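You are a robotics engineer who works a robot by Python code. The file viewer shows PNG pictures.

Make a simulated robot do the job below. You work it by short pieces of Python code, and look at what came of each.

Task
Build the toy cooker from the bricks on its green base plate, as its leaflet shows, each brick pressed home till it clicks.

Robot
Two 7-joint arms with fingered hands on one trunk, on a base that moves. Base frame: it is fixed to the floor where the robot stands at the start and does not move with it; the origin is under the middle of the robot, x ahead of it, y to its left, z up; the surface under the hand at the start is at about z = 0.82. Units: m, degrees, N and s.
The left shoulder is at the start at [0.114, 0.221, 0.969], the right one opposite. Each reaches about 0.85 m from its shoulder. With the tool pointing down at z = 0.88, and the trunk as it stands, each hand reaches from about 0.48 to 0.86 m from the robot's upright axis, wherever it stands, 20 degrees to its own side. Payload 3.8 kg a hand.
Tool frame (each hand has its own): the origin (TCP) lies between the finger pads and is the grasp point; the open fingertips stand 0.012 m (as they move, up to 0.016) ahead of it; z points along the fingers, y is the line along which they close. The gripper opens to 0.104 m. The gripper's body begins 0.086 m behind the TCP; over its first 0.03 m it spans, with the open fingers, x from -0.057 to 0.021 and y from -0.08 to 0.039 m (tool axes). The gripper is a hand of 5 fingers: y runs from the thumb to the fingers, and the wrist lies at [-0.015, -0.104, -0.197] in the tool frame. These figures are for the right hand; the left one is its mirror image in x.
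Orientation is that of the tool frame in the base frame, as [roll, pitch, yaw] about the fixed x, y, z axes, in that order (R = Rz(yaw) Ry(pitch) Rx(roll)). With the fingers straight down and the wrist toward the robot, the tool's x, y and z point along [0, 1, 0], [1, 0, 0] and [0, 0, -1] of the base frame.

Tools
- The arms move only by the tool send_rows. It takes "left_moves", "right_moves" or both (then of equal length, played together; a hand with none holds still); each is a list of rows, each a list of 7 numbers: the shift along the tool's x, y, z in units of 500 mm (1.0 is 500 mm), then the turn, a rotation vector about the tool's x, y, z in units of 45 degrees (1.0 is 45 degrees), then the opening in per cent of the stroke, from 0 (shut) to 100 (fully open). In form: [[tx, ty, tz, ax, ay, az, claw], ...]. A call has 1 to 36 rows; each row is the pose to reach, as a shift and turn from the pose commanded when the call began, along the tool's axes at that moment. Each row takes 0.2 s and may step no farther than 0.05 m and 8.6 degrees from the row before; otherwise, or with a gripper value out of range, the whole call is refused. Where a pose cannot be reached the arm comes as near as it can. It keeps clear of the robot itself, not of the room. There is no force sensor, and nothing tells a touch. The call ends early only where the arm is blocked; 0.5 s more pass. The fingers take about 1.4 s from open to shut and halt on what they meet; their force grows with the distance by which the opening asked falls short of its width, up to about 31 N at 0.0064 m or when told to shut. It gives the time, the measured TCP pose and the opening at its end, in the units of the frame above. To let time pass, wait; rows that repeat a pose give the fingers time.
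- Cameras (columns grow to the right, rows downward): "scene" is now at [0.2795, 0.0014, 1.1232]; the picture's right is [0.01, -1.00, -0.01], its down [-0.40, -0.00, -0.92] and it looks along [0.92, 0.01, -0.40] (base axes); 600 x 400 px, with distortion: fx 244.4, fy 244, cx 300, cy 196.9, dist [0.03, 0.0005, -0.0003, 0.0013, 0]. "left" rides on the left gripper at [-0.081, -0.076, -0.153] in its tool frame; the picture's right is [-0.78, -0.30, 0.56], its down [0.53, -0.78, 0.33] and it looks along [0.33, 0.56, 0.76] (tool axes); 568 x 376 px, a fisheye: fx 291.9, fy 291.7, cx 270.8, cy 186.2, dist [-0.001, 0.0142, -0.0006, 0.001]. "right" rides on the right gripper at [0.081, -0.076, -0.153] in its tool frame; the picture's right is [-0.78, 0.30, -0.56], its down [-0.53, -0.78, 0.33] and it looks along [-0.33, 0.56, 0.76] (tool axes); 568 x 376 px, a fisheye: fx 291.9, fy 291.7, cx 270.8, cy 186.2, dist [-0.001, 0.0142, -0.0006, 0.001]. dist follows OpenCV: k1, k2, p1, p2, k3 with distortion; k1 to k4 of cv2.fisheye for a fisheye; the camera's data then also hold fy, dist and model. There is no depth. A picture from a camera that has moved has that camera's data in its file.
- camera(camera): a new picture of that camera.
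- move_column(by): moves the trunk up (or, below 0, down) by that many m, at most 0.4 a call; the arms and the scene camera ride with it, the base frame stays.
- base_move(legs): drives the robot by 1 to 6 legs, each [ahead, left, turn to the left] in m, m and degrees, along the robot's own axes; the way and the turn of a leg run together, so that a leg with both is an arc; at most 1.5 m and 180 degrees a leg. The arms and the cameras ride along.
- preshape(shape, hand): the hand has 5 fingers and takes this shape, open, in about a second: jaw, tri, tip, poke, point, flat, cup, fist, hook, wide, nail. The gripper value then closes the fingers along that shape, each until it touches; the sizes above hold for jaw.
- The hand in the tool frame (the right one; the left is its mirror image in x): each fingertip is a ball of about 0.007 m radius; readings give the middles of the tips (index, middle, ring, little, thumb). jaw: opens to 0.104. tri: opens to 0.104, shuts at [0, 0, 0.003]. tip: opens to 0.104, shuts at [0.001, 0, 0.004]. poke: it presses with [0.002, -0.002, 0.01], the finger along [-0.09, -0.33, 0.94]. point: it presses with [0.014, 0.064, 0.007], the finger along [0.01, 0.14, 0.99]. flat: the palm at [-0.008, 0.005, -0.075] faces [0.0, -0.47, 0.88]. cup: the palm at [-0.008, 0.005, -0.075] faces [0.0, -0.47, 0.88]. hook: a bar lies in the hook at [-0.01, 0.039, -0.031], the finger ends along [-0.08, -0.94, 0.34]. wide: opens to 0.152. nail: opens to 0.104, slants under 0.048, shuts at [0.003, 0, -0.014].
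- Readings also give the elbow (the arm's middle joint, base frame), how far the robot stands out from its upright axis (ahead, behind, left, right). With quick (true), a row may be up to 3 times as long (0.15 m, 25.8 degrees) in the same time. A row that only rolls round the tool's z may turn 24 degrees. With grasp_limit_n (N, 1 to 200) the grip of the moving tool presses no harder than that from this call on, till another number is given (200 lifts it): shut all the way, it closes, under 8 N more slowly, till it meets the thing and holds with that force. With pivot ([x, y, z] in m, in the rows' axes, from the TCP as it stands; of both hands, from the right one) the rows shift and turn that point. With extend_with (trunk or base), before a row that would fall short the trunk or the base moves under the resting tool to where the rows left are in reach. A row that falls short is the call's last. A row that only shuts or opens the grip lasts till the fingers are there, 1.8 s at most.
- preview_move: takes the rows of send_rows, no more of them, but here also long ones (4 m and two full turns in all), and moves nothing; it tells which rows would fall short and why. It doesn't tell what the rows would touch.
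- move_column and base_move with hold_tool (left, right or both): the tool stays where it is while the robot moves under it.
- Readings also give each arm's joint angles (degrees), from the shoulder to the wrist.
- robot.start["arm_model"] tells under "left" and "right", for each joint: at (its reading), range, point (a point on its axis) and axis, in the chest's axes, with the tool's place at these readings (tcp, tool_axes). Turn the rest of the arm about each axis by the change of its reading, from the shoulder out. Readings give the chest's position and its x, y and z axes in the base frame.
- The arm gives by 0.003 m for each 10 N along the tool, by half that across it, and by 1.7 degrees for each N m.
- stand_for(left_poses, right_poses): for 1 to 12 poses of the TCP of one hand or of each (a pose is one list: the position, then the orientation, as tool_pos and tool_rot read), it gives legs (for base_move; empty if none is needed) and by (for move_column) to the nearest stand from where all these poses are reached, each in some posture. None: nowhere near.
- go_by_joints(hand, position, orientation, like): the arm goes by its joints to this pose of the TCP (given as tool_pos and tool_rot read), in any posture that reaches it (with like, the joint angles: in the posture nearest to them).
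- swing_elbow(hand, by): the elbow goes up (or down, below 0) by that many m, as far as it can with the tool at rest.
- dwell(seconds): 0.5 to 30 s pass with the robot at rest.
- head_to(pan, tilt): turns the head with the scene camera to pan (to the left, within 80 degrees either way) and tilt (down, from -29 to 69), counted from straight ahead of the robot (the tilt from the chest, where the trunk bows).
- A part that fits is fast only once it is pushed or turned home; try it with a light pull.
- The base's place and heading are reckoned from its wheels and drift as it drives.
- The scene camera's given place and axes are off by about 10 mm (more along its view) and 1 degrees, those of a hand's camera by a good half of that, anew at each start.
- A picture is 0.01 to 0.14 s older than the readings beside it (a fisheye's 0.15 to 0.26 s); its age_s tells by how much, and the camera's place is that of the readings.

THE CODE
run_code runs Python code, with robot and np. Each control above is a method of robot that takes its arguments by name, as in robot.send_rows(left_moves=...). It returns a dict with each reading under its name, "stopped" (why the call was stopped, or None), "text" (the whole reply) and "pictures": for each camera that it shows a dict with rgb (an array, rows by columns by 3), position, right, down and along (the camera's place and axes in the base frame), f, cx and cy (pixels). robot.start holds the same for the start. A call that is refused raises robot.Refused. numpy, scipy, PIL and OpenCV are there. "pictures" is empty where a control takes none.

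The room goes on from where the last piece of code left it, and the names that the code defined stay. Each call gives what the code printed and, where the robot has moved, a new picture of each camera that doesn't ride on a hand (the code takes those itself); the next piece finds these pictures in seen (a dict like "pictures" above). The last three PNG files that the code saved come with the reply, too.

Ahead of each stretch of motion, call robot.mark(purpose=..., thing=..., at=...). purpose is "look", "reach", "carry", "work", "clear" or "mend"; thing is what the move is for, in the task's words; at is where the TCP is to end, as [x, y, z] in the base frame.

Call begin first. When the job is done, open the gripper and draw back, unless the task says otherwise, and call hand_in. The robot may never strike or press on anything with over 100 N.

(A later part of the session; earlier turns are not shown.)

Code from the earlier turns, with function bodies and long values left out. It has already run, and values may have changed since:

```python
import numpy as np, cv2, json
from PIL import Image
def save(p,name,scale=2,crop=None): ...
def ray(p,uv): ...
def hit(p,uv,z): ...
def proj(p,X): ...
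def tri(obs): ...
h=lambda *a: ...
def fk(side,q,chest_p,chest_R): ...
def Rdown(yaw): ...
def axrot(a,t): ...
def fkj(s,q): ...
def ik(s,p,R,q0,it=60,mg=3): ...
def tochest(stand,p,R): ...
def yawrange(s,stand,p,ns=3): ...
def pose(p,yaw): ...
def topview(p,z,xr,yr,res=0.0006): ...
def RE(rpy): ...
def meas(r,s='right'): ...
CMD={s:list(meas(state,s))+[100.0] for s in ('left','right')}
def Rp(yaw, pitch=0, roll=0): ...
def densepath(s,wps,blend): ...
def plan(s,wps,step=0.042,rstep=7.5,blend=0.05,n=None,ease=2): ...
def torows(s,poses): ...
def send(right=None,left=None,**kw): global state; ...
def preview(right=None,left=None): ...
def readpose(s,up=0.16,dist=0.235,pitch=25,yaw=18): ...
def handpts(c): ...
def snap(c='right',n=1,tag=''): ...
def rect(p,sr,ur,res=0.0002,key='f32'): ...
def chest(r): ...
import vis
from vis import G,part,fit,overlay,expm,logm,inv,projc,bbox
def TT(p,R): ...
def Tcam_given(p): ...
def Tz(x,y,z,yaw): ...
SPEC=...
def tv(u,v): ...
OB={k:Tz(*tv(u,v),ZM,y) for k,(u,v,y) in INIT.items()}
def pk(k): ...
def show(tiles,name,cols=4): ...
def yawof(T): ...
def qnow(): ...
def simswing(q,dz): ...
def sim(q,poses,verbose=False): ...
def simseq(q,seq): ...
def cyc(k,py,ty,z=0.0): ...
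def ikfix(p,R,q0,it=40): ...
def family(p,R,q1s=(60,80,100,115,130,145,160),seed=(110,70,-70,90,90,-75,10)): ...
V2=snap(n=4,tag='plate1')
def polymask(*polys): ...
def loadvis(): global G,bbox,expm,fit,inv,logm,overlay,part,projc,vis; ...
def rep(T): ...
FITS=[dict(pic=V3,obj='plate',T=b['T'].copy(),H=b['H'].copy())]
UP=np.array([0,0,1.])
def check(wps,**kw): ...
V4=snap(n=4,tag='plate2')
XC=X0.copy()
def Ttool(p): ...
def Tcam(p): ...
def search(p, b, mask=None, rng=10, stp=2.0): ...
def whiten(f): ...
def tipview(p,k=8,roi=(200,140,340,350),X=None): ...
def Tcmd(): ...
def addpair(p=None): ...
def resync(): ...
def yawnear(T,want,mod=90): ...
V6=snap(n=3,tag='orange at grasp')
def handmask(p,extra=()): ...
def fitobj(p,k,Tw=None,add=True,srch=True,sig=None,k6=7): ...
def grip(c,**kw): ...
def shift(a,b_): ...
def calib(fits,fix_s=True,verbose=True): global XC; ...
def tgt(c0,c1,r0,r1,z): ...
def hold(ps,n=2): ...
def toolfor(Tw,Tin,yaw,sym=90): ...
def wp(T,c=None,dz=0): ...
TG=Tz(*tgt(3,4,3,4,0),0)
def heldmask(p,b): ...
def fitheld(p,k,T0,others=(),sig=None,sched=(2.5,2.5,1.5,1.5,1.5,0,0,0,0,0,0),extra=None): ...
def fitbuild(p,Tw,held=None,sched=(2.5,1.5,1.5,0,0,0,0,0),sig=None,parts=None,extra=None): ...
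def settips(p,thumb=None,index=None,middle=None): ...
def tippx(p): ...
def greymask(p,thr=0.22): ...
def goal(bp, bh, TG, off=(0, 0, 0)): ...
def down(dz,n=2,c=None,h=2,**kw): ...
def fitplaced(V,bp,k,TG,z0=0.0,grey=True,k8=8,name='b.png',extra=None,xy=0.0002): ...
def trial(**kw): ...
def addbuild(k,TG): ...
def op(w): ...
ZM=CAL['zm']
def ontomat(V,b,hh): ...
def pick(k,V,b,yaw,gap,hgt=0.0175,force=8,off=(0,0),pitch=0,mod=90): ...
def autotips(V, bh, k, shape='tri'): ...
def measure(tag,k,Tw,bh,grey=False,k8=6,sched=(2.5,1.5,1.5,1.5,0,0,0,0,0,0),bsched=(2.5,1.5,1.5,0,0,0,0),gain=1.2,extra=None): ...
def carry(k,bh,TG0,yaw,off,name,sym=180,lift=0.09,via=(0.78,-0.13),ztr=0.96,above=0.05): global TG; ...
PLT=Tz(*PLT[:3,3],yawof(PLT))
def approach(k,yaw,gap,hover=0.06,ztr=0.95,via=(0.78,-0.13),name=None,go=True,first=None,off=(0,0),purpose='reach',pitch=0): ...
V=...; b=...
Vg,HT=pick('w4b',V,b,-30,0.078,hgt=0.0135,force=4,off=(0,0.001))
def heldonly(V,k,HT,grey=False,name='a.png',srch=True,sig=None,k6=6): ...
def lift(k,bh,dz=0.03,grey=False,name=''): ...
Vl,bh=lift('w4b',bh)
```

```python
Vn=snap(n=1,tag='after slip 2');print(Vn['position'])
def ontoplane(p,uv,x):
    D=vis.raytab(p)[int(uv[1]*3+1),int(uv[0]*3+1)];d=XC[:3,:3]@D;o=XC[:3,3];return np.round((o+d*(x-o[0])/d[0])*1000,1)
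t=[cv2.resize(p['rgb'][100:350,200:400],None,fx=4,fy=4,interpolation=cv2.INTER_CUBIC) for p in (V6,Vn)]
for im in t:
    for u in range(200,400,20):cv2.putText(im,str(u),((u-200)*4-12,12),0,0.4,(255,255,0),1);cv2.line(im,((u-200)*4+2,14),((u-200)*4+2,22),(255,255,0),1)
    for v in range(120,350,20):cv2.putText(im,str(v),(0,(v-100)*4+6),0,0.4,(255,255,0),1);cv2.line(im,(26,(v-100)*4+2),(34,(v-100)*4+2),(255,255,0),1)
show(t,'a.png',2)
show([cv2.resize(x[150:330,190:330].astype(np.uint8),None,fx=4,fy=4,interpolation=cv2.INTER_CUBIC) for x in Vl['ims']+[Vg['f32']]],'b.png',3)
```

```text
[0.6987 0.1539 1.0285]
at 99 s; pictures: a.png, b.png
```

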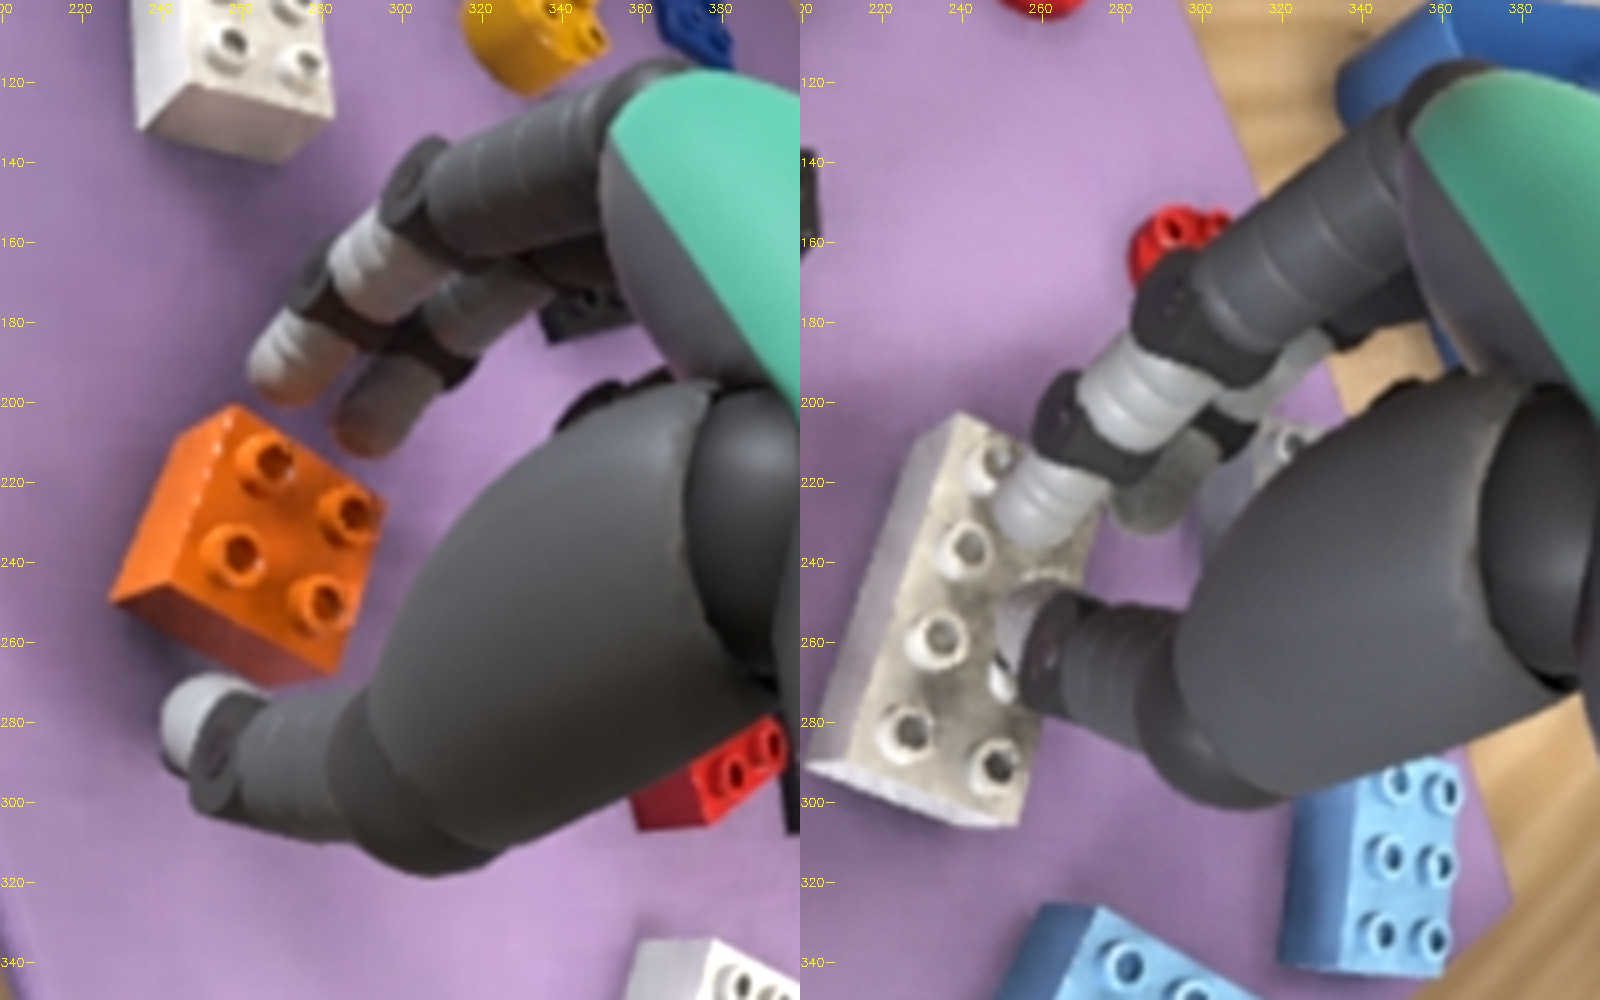

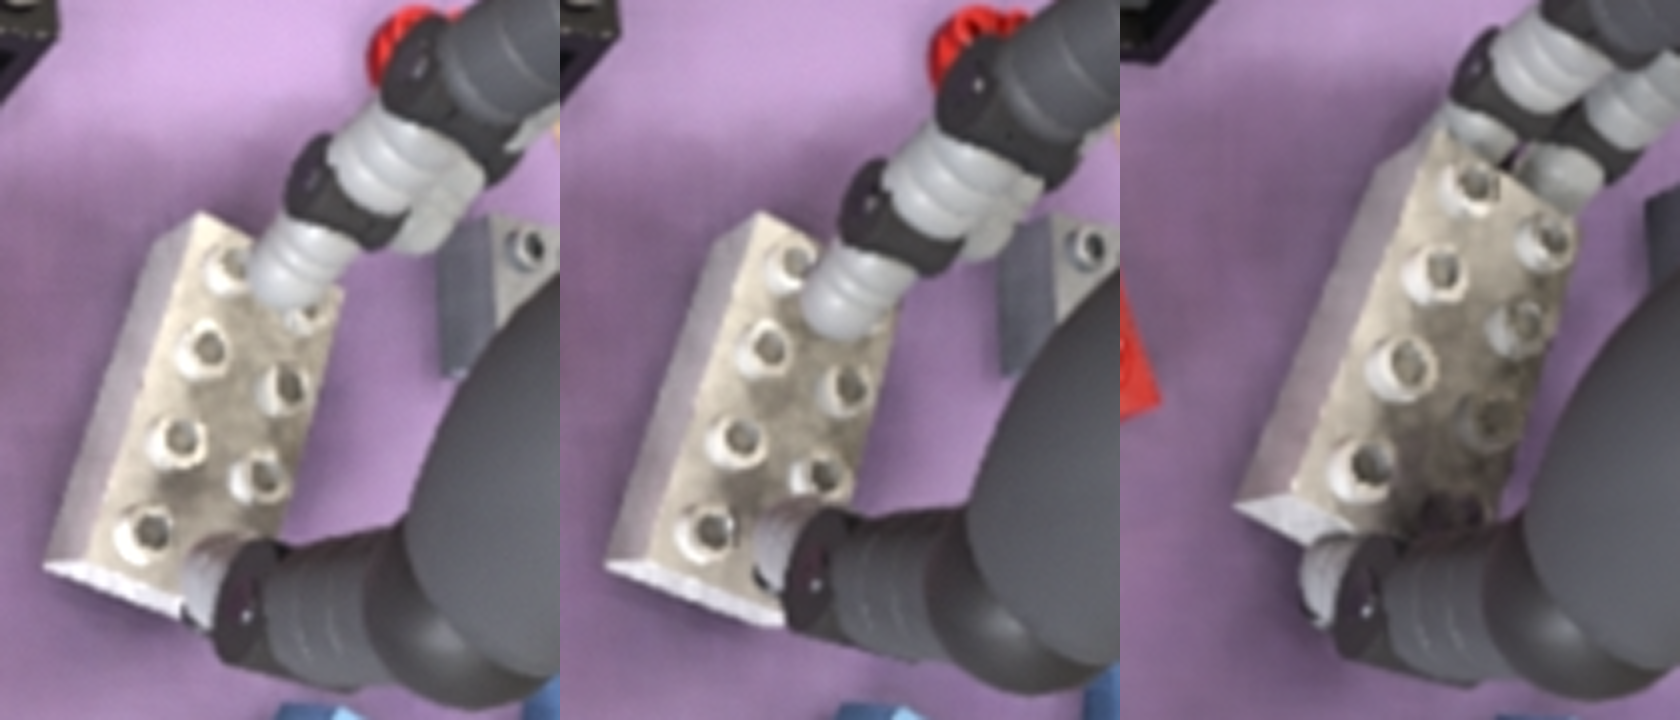

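```python
print('V6 index',[ontoplane(V6,uv,x).tolist() for uv,x in (((272.5,190),0.008),((278,171),0.016),((300,146),0.017),((287,177),0.008),((310,157),0.008),((365,135),0.008))])
print('V6 thumb',[ontoplane(V6,uv,x).tolist() for uv,x in (((252,280),0.0),((253,290),0.009),((262,288),0.0),((303,290),0.0))])
print('closed index',[ontoplane(V6,uv,x).tolist() for uv,x in (((259,225),0.008),((265,204),0.016),((294,174),0.017))])
print('closed thumb',[ontoplane(V6,uv,x).tolist() for uv,x in (((261,256),0.0),((262,264),0.009),((308,277),0.0))])
print('gripped index bolt',ontoplane(V6,((1478-1120)/4+190,75/4+150),0.016),'thumb bolt',ontoplane(V6,((1367-1120)/4+190,608/4+150),0.009))
Sn=snap('scene',n=6);save(Sn,'a.png',9,(190,290,300,385))
```

```text
V6 index [[8.0, 32.2, 3.6], [16.0, 35.3, -12.5], [17.0, 44.5, -32.7], [8.0, 36.7, -11.2], [8.0, 42.6, -32.3], [8.0, 31.7, -77.8]]
V6 thumb [[0.0, -30.0, 3.7], [9.0, -41.5, -19.4], [0.0, -36.0, -11.1], [0.0, -39.5, -47.1]]
closed index [[8.0, 4.3, 4.1], [16.0, 9.9, -11.7], [17.0, 20.2, -36.6]]
closed thumb [[0.0, -13.9, 3.1], [9.0, -26.8, -19.3], [0.0, -33.3, -48.1]]
gripped index bolt [ 16.   37.  -13.2] thumb bolt [  9.  -48.1 -22.3]
at 99 s; pictures: a.png
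```

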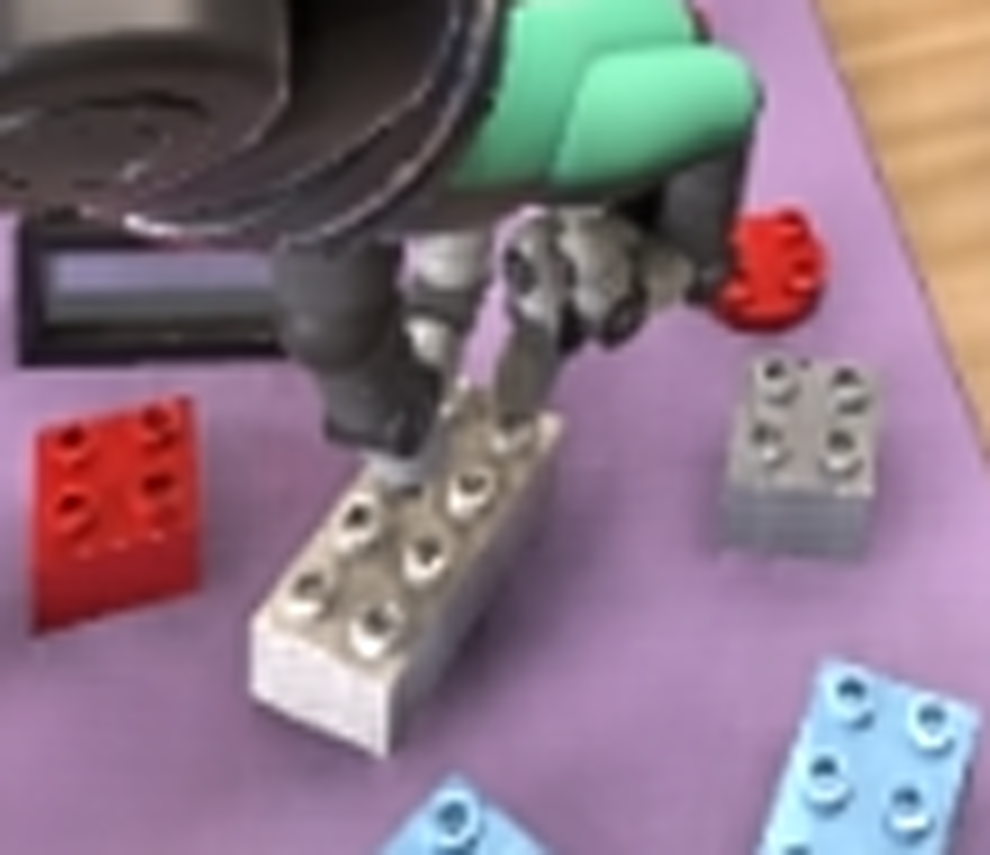

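```python
Vn['tpx']=np.array([[259,225],[287,224],[0,0],[0,0],[261,256]],float)
b,t=fitobj(Vn,'w4b',Tw=Tz(0.7245,0.047,ZM,-29.3),add=False);Image.fromarray(t).save('b.png')
robot.mark(purpose='mend',thing='the first white 2x4 brick, which slipped from the fingers',at=[0.724,0.047,0.8455])
r=grip(op(0.08),grasp_limit_n=200)
def pick(k,V,b,yaw,gap,hgt=0.014,force=200,off=(0,0),pitch=0,mod=90,wait=3,pre=0.025):
    T=ontomat(V,b,SPEC[k][2]*G['hp']);y=yawnear(T,yaw,mod) if mod else yaw;R=Rp(y,pitch);pg=T[:3,3]+hgt*UP+Rdown(y)@np.r_[off,0];print('grasp at',pg,round(y,1))
    c=op(gap)
    ps=plan('right',[(pg+pre*UP,R,None),(pg,R,c)],step=0.02,blend=0.015)
    r=send(ps+[ps[-1]]+[(pg,R,0)]*wait,grasp_limit_n=force)
    Vg=snap(n=2,tag=k+' gripped');print(Vg['tips'][[0,1,4]].tolist())
    return Vg,inv(Tcmd()@XC)@T
Vg,HT=pick('w4b',Vn,b,-30,0.078,hgt=0.0145,force=18,off=(0,0.001),wait=4,pre=0.02)
bh=heldonly(Vg,'w4b',HT)
```

```text
w4b world [717.9  51.7 834.1] [  0.16  -0.11 -24.93] tool [ 1.7 -9.5 41.5] [-179.8     0.26   85.82] cost 0.443 step 0.01
right t 100.3 pos [0.7244 0.0462 0.875 ] err mm [-2.1  0.4 -0.3] rot err [-0.04  0.14 -0.02] w 0.0817 elbow [0.6578, -0.2396, 1.133] q [110.2, 40.9, -105.2, 114.8, 64.2, -102.7, 128.9]
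grasp at [0.7202 0.0503 0.8463] -25.1
right t 103.2 pos [0.722  0.0499 0.8476] err mm [ 1.8 -0.4  1.3] rot err [-0.04 -0.31  0.1 ] w 0.0535 elbow [0.6568, -0.2363, 1.1223] q [107.5, 40.7, -107.0, 115.9, 59.6, -99.6, 128.2]
[[0.0091, 0.0275, 0.004], [-0.0084, 0.0279, 0.0041], [-0.0007, -0.044, 0.0031]]
held w4b tool [ 1.1 -6.7 14.1] [-179.9    -0.02   89.87] cost 0.569 sd [0.2  0.21 0.29 6.62 4.93 2.93] step [ 0.02 -0.03 -0.09  0.3  -0.   -0.04]
at 103 s; pictures: scene, b.png, a.png
```

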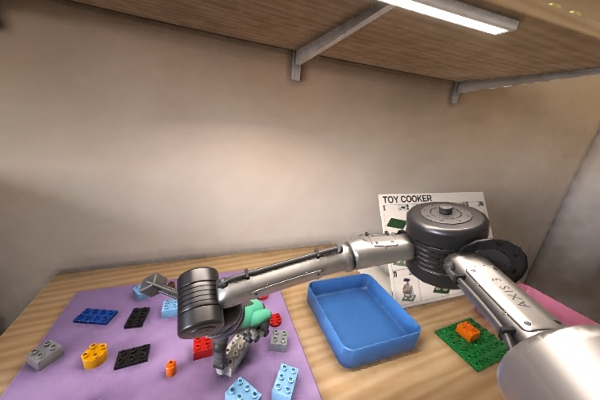

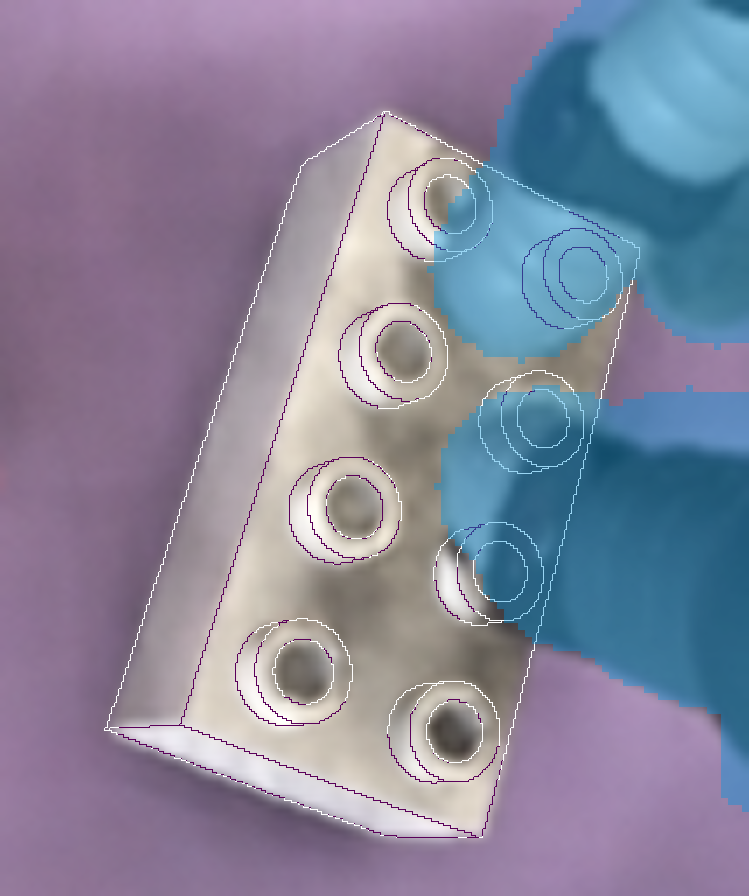

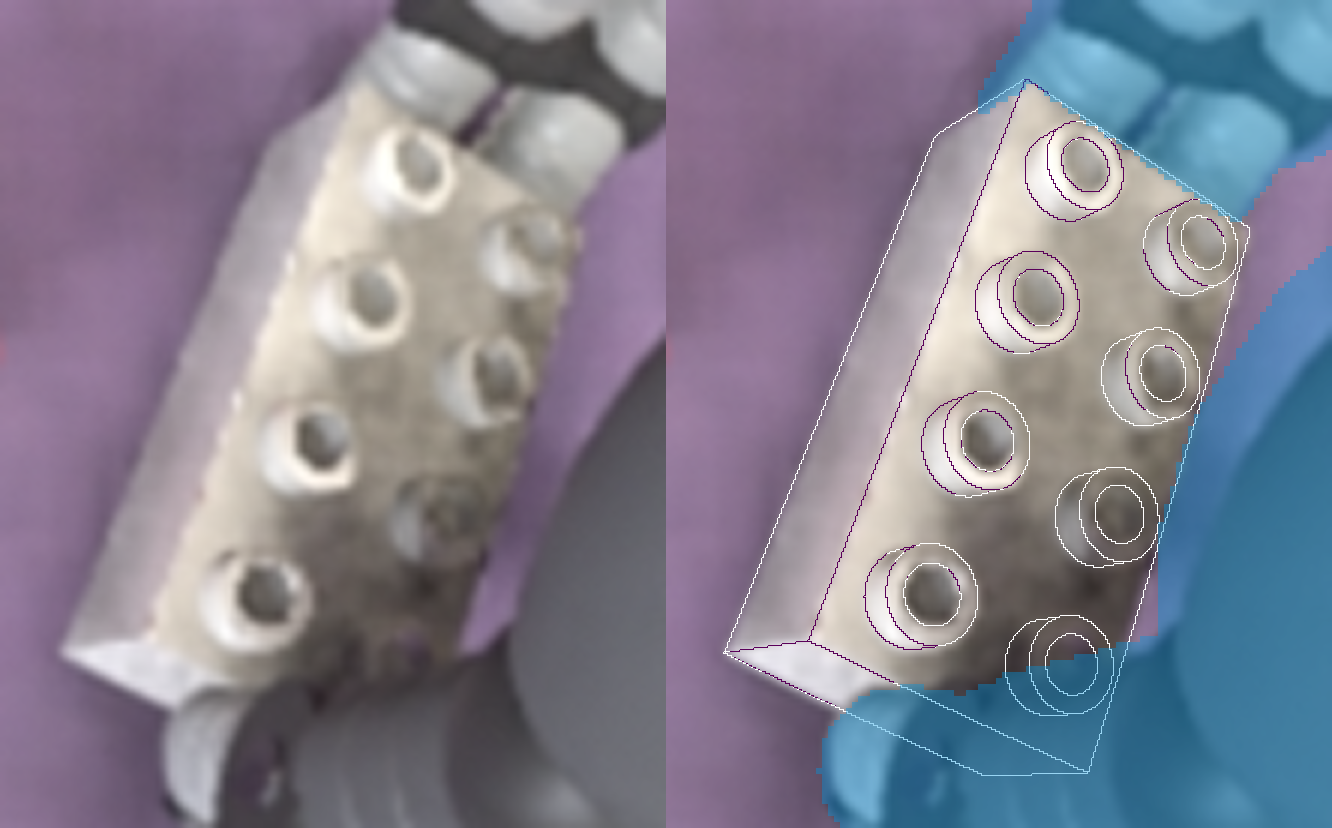

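```python
p,R,c=CMD['right']
r=send(hold([(p+UP*z,R,c) for z in (0.002,0.004,0.006)],2))
Vl=snap(n=1,tag='w4b lift6');print(Vl['tips'][[0,1,4]].tolist())
bh2=heldonly(Vl,'w4b',bh['T'])
```

```text
right t 104.7 pos [0.7208 0.0516 0.8543] err mm [0.6 1.3 2. ] rot err [-0.13 -0.27  0.1 ] w 0.0499 elbow [0.6571, -0.2356, 1.1236] q [107.9, 40.7, -106.5, 116.1, 60.1, -100.1, 127.8]
[[0.0073, 0.022, 0.0044], [-0.0092, 0.0226, 0.0041], [-0.0009, -0.0452, 0.0034]]
held w4b tool [  2.1 -12.2  18.4] [179.79  -0.5   90.31] cost 0.524 sd [0.17 0.2  0.27 6.53 4.62 2.49] step [ 0.01 -0.01 -0.07  0.84  0.03 -0.14]
at 105 s; pictures: scene, a.png
```

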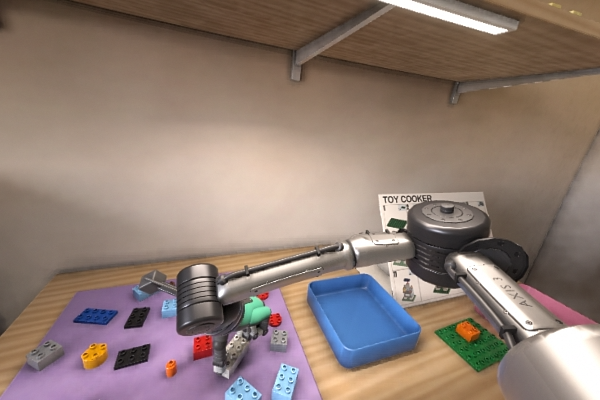

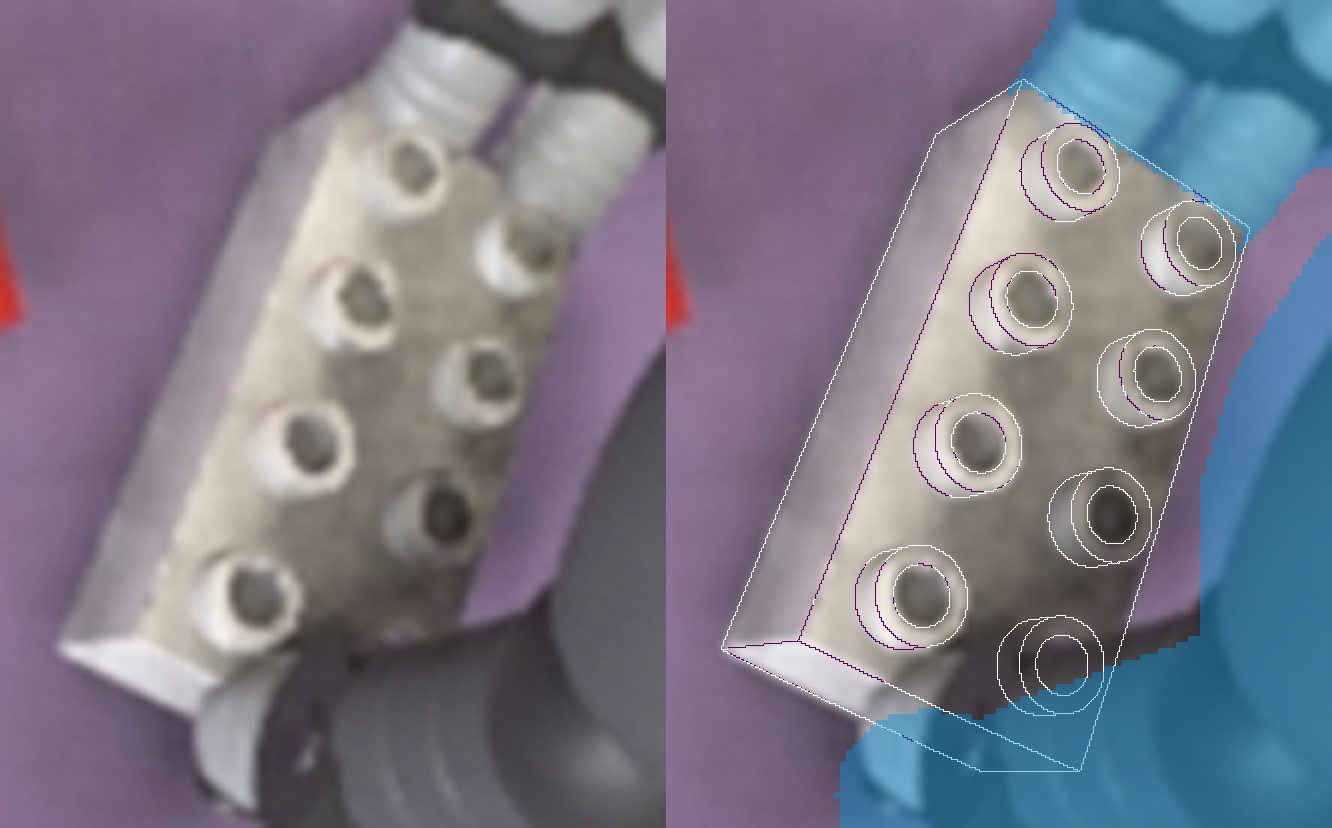

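```python
Sn=snap('scene',n=8);save(Sn,'a.png',12,(195,315,275,390))
Vq=dict(Vl);Vq.pop('tpx',None);Image.fromarray(tipview(Vq,6,(190,150,330,330))).save('b.png')
Lx=snap('left',n=4);save(Lx,'c.png',2)
```

```text
at 105 s; pictures: a.png, b.png, c.png
```

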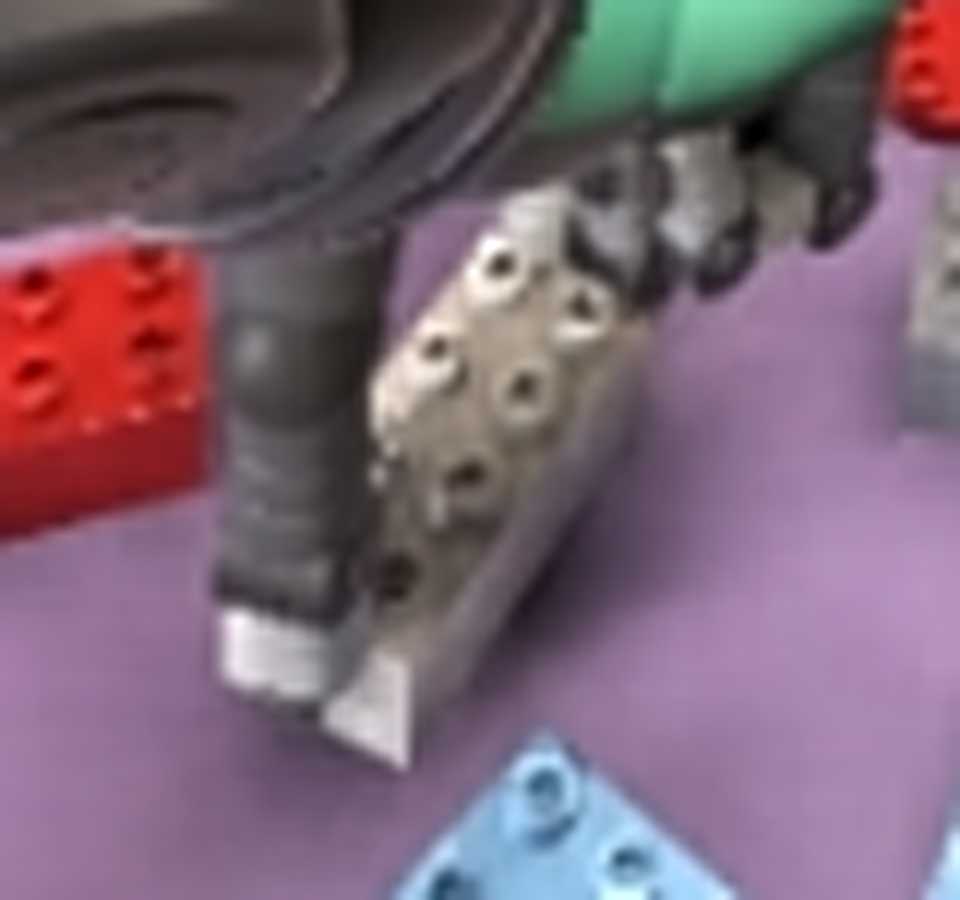

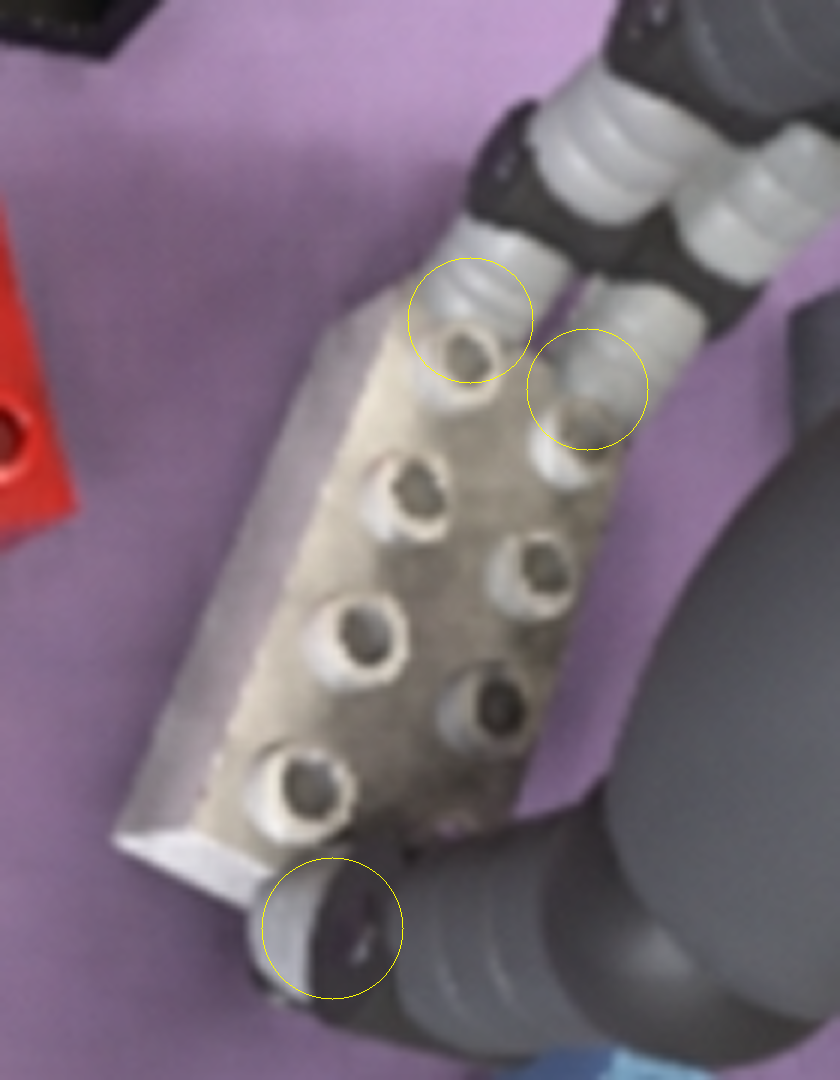

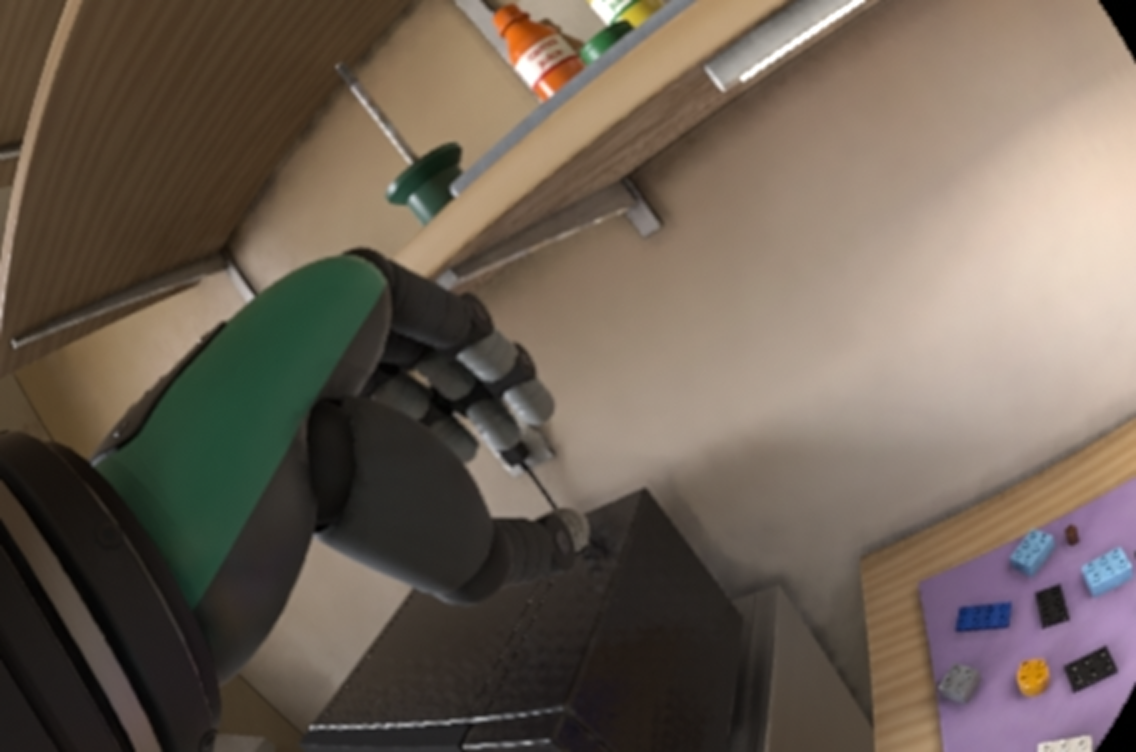

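```python
T=Ttool(Vl)@XC@bh2['T'];OB['w4b']=Tz(*T[:2,3],ZM,yawof(T));print(rep(OB['w4b']))
for f in FITS:
    if f['obj']=='w4b':f['obj']='w4b_old2'
p,R,c=CMD['right'];y=yawnear(OB['w4b'],65)
ph=OB['w4b'][:3,3]+Rdown(y)@np.array([-0.012,0.004,0])+0.055*UP
robot.mark(purpose='mend',thing='the first white 2x4 brick, to grip it across its width',at=[float(x) for x in ph-0.043*UP])
r=grip(92,grasp_limit_n=200)
ps=hold(plan('right',[(p+0.035*UP,R,92),(ph,Rdown(y),op(0.05))],blend=0.012,step=0.03));print(sim(qnow(),ps)[1])
r=send(ps);V=snap(n=3,tag='w4b hover across');addpair();addpair(V)
b,t=fitobj(V,'w4b');show([cv2.resize(V['rgb'],None,fx=1.4,fy=1.4),t],'a.png',2)
```

```text
[709.9  58.5 831.8] [  0.     0.   -25.31]
right t 106.2 pos [0.7195 0.0502 0.852 ] err mm [-0.7 -0.1 -0.3] rot err [-0.09  0.04 -0.  ] w 0.0972 elbow [0.6571, -0.2356, 1.1236] q [107.8, 40.7, -106.6, 116.0, 60.2, -100.0, 127.8]
bad 0 minelbow 1.127 margin 14 end elbow [ 0.611 -0.36   1.127] q [ 115   66 -108  121   78  -47   22]
right t 109.8 pos [0.7222 0.0578 0.8868] err mm [-0.2  0.8  0. ] rot err [-0.22 -0.   -0.09] w 0.0511 elbow [0.6089, -0.3577, 1.1281] q [113.1, 66.3, -107.1, 120.6, 77.8, -47.5, 22.1]
w4b world [713.   54.9 834.6] [ -0.17  -0.26 -25.43] tool [ 8.  -7.  52.6] [-179.99    0.12 -179.87] cost 0.363 step 0.0
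at 110 s; pictures: scene, a.png
```

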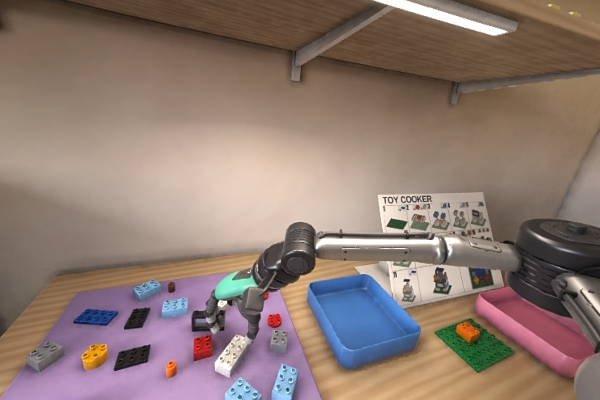

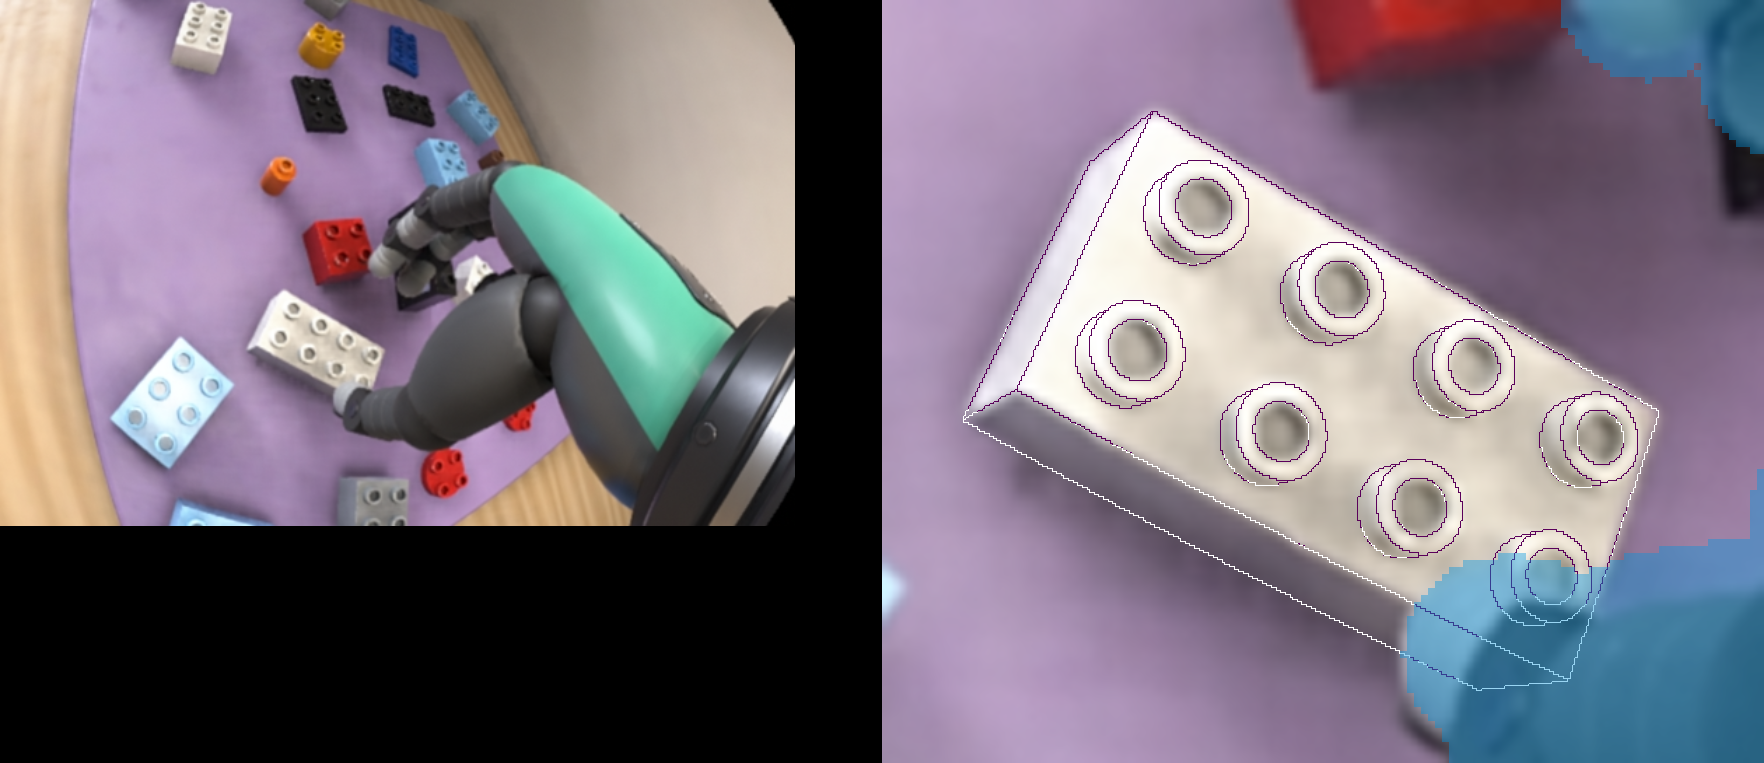

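```python
Vg,HT=pick('w4b',V,b,65,0.044,hgt=0.012,force=12,off=(-0.012,0.002),wait=3,pre=0.02)
bh=heldonly(Vg,'w4b',HT,name='b.png')
p,R,c=CMD['right']
r=send(hold([(p+UP*z,R,c) for z in (0.002,0.005,0.008)],2))
Vl=snap(n=1,tag='w4b lift8');print(Vl['tips'][[0,1,4]].tolist())
bh2=heldonly(Vl,'w4b',bh['T'])
```

```text
grasp at [0.7251 0.0512 0.8438] 64.6
right t 112.7 pos [0.7256 0.0534 0.8486] err mm [0.5 2.2 4.8] rot err [ 0.14 -0.4   0.04] w 0.0178 elbow [0.6106, -0.3586, 1.1199] q [112.3, 66.4, -112.3, 120.0, 73.2, -42.1, 23.5]
[[0.0095, 0.0142, 0.005], [-0.0093, 0.0171, 0.004], [0.0, -0.0225, 0.0033]]
held w4b tool [12.9 -2.5 13.5] [-179.86   -0.04  178.97] cost 0.497 sd [0.11 0.17 0.19 4.22 3.35 1.86] step [-0.    0.01 -0.01  0.22  0.11  0.05]
right t 114.2 pos [0.725  0.0506 0.8518] err mm [-0.1 -0.6  0. ] rot err [-0.18 -0.14  0.14] w 0.0178 elbow [0.6113, -0.3603, 1.1168] q [112.6, 66.6, -111.9, 120.2, 74.1, -43.0, 23.1]
[[0.0087, 0.0123, 0.0049], [-0.0088, 0.0138, 0.0037], [0.0004, -0.0227, 0.0036]]
held w4b tool [12.4 -6.1 14. ] [176.86   2.65 177.73] cost 0.599 sd [0.13 0.22 0.24 5.12 4.28 2.38] step [-0.01 -0.    0.01  0.03  0.11  0.03]
at 114 s; pictures: scene, b.png, a.png
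```

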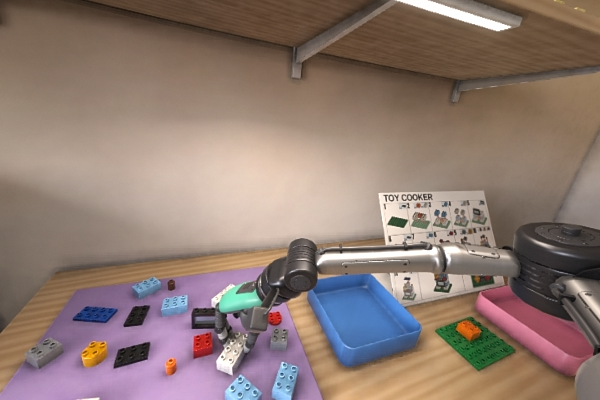

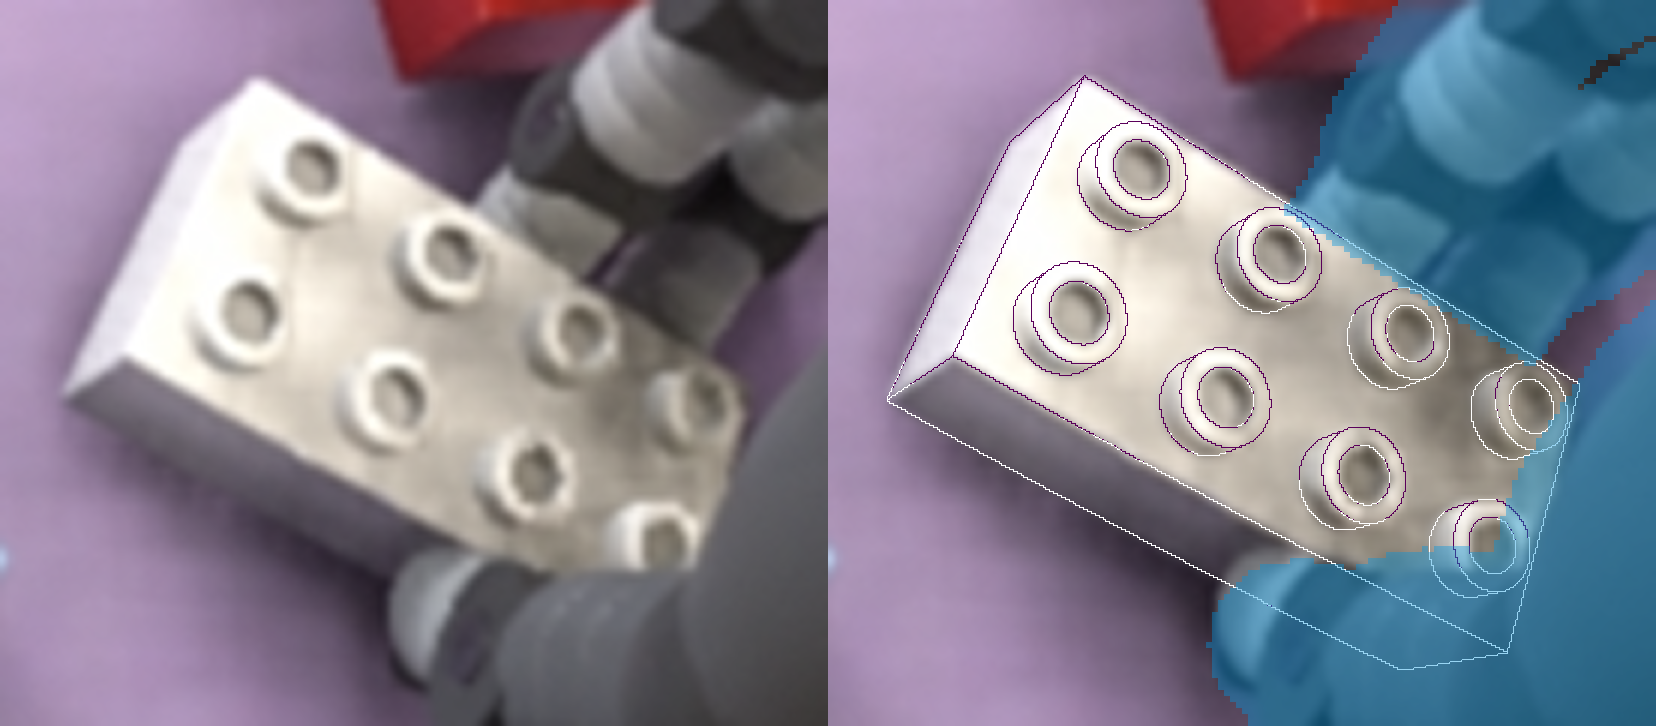

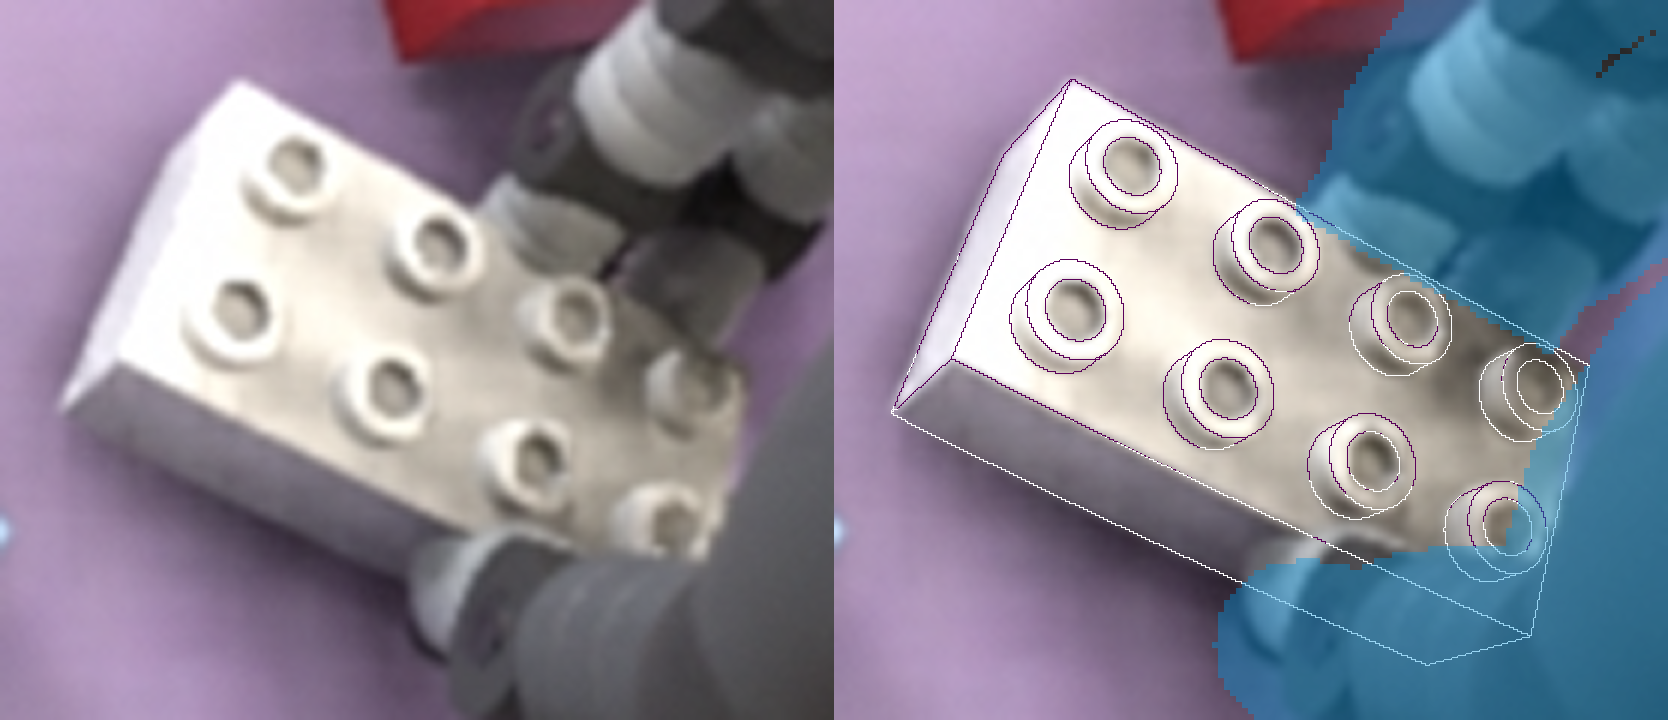

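```python
bh=bh2
def carry(k,bh,TG0,yaw,off,name,sym=180,lift=0.085,via=(0.78,-0.13),ztr=0.96,above=0.05,force=8,go=True,fr=0.5):
    global TG
    Tin=XC@bh['T'];Th,sa=toolfor(PLT@TT(off,np.eye(3))@TG0,Tin,yaw,sym);TG=TG0@Tz(0,0,0,sa)
    p0,R0,c=CMD['right'];y0=yawof(Tcmd())-90
    ps=hold(plan('right',[(p0+lift*UP,R0,c),(np.r_[via,ztr],Rdown(y0+(yaw-y0)*fr),c),wp(Th,c,above+0.03),wp(Th,c,0.012),wp(Th,c)],blend=0.06,ease=2))
    print(len(ps),sim(qnow(),ps)[1]);t=robot.preview_move(right_moves=torows('right',ps[:36]))['text'].split('\n')[0];print(t)
    if not go: return
    if not t.startswith('every row'): raise RuntimeError('not in reach')
    robot.mark(purpose='carry',thing=name,at=[float(x) for x in Th[:3,3]-PLT[:3,:3]@np.array(off)])
    return send(ps,grasp_limit_n=force)
for fr in (0.3,0.5): carry('w4b',bh,Tz(*tgt(5,6,1,4,0),90),-71,(0.009,0,0.014),'the first white 2x4 brick',go=False,fr=fr,via=(0.78,-0.16))
```

```text
26 bad 0 minelbow 1.045 margin 13 end elbow [ 0.386 -0.485  1.045] q [ 123  122 -111  110   39  -89   91]
every row is in reach
26 bad 0 minelbow 1.041 margin 12 end elbow [ 0.385 -0.484  1.041] q [ 124  122 -112  110   38  -90   91]
every row is in reach
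at 114 s; pictures: scene
```

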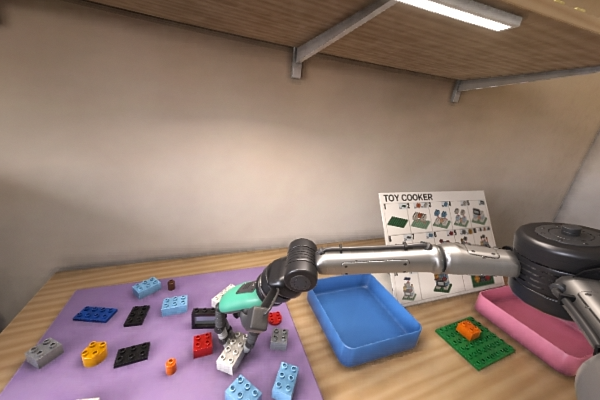

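```python
def hitc(p,uv,z):
    T=Tcam(p);d=T[:3,:3]@vis.raytab(p)[int(uv[1]*3+1),int(uv[0]*3+1)];return T[:3,3]+d*(z-T[2,3])/d[2]
for z in (0.86,0.87,0.88):
    print(z,[np.round((inv(PLT)@np.r_[hitc(p,h(*uv),z),1])[:3]*1000).tolist() for p,uv in ((V4,(510,540)),(V4,(440,700)),(V2,(575,610)),(V2,(545,740)),(V2,(535,610)),(V2,(497,740)))])
r=carry('w4b',bh,Tz(*tgt(5,6,1,4,0),90),-71,(0.006,0,0.015),'the first white 2x4 brick',fr=0.4,via=(0.78,-0.16))
V,bp,bh=measure('w4b over','w4b',PLT,bh);addpair();addpair(V);print(V['tips'][[0,1,4]].tolist());save(V,'a.png',2)
```

```text
0.86 [[109.0, 44.0, 31.0], [97.0, -70.0, 31.0], [100.0, -10.0, 31.0], [103.0, -73.0, 31.0], [79.0, -17.0, 31.0], [79.0, -79.0, 31.0]]
0.87 [[104.0, 41.0, 41.0], [93.0, -70.0, 41.0], [93.0, -13.0, 41.0], [96.0, -73.0, 41.0], [73.0, -19.0, 41.0], [73.0, -78.0, 41.0]]
0.88 [[99.0, 38.0, 51.0], [88.0, -70.0, 51.0], [86.0, -15.0, 51.0], [89.0, -73.0, 51.0], [67.0, -21.0, 51.0], [67.0, -78.0, 51.0]]
26 bad 0 minelbow 1.043 margin 12 end elbow [ 0.385 -0.485  1.043] q [ 123  122 -112  110   38  -90   91]
every row is in reach
right t 119.6 pos [ 0.7639 -0.5127  0.8594] err mm [0.5 0.5 1.4] rot err [ 0.3  -0.15  0.16] w 0.0152 elbow [0.3837, -0.4853, 1.0434] q [122.4, 121.7, -110.6, 110.3, 39.0, -89.4, 91.2]
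build world [ 763.8 -465.9  828.5] [  0.01   0.29 -70.41] cost 0.362 sd [0.03 0.04 0.1  1.25 1.73 0.59] step [-0.04  0.05  0.06 -1.92 -1.52  0.93]
held w4b tool [13.2 -6.  14.4] [178.88   1.65 178.11] cost 0.548 sd [0.13 0.12 0.21 4.25 4.24 2.45] step [ 0.    0.02 -0.01  0.55  0.01 -0.01]
REL [ 2.5  6.4 15.2] [ 1.98  1.22 -0.35]
[[0.0094, 0.0108, 0.0035], [-0.0088, 0.0138, 0.0037], [-0.0005, -0.0227, 0.0039]]
at 120 s; pictures: scene, a.png
```

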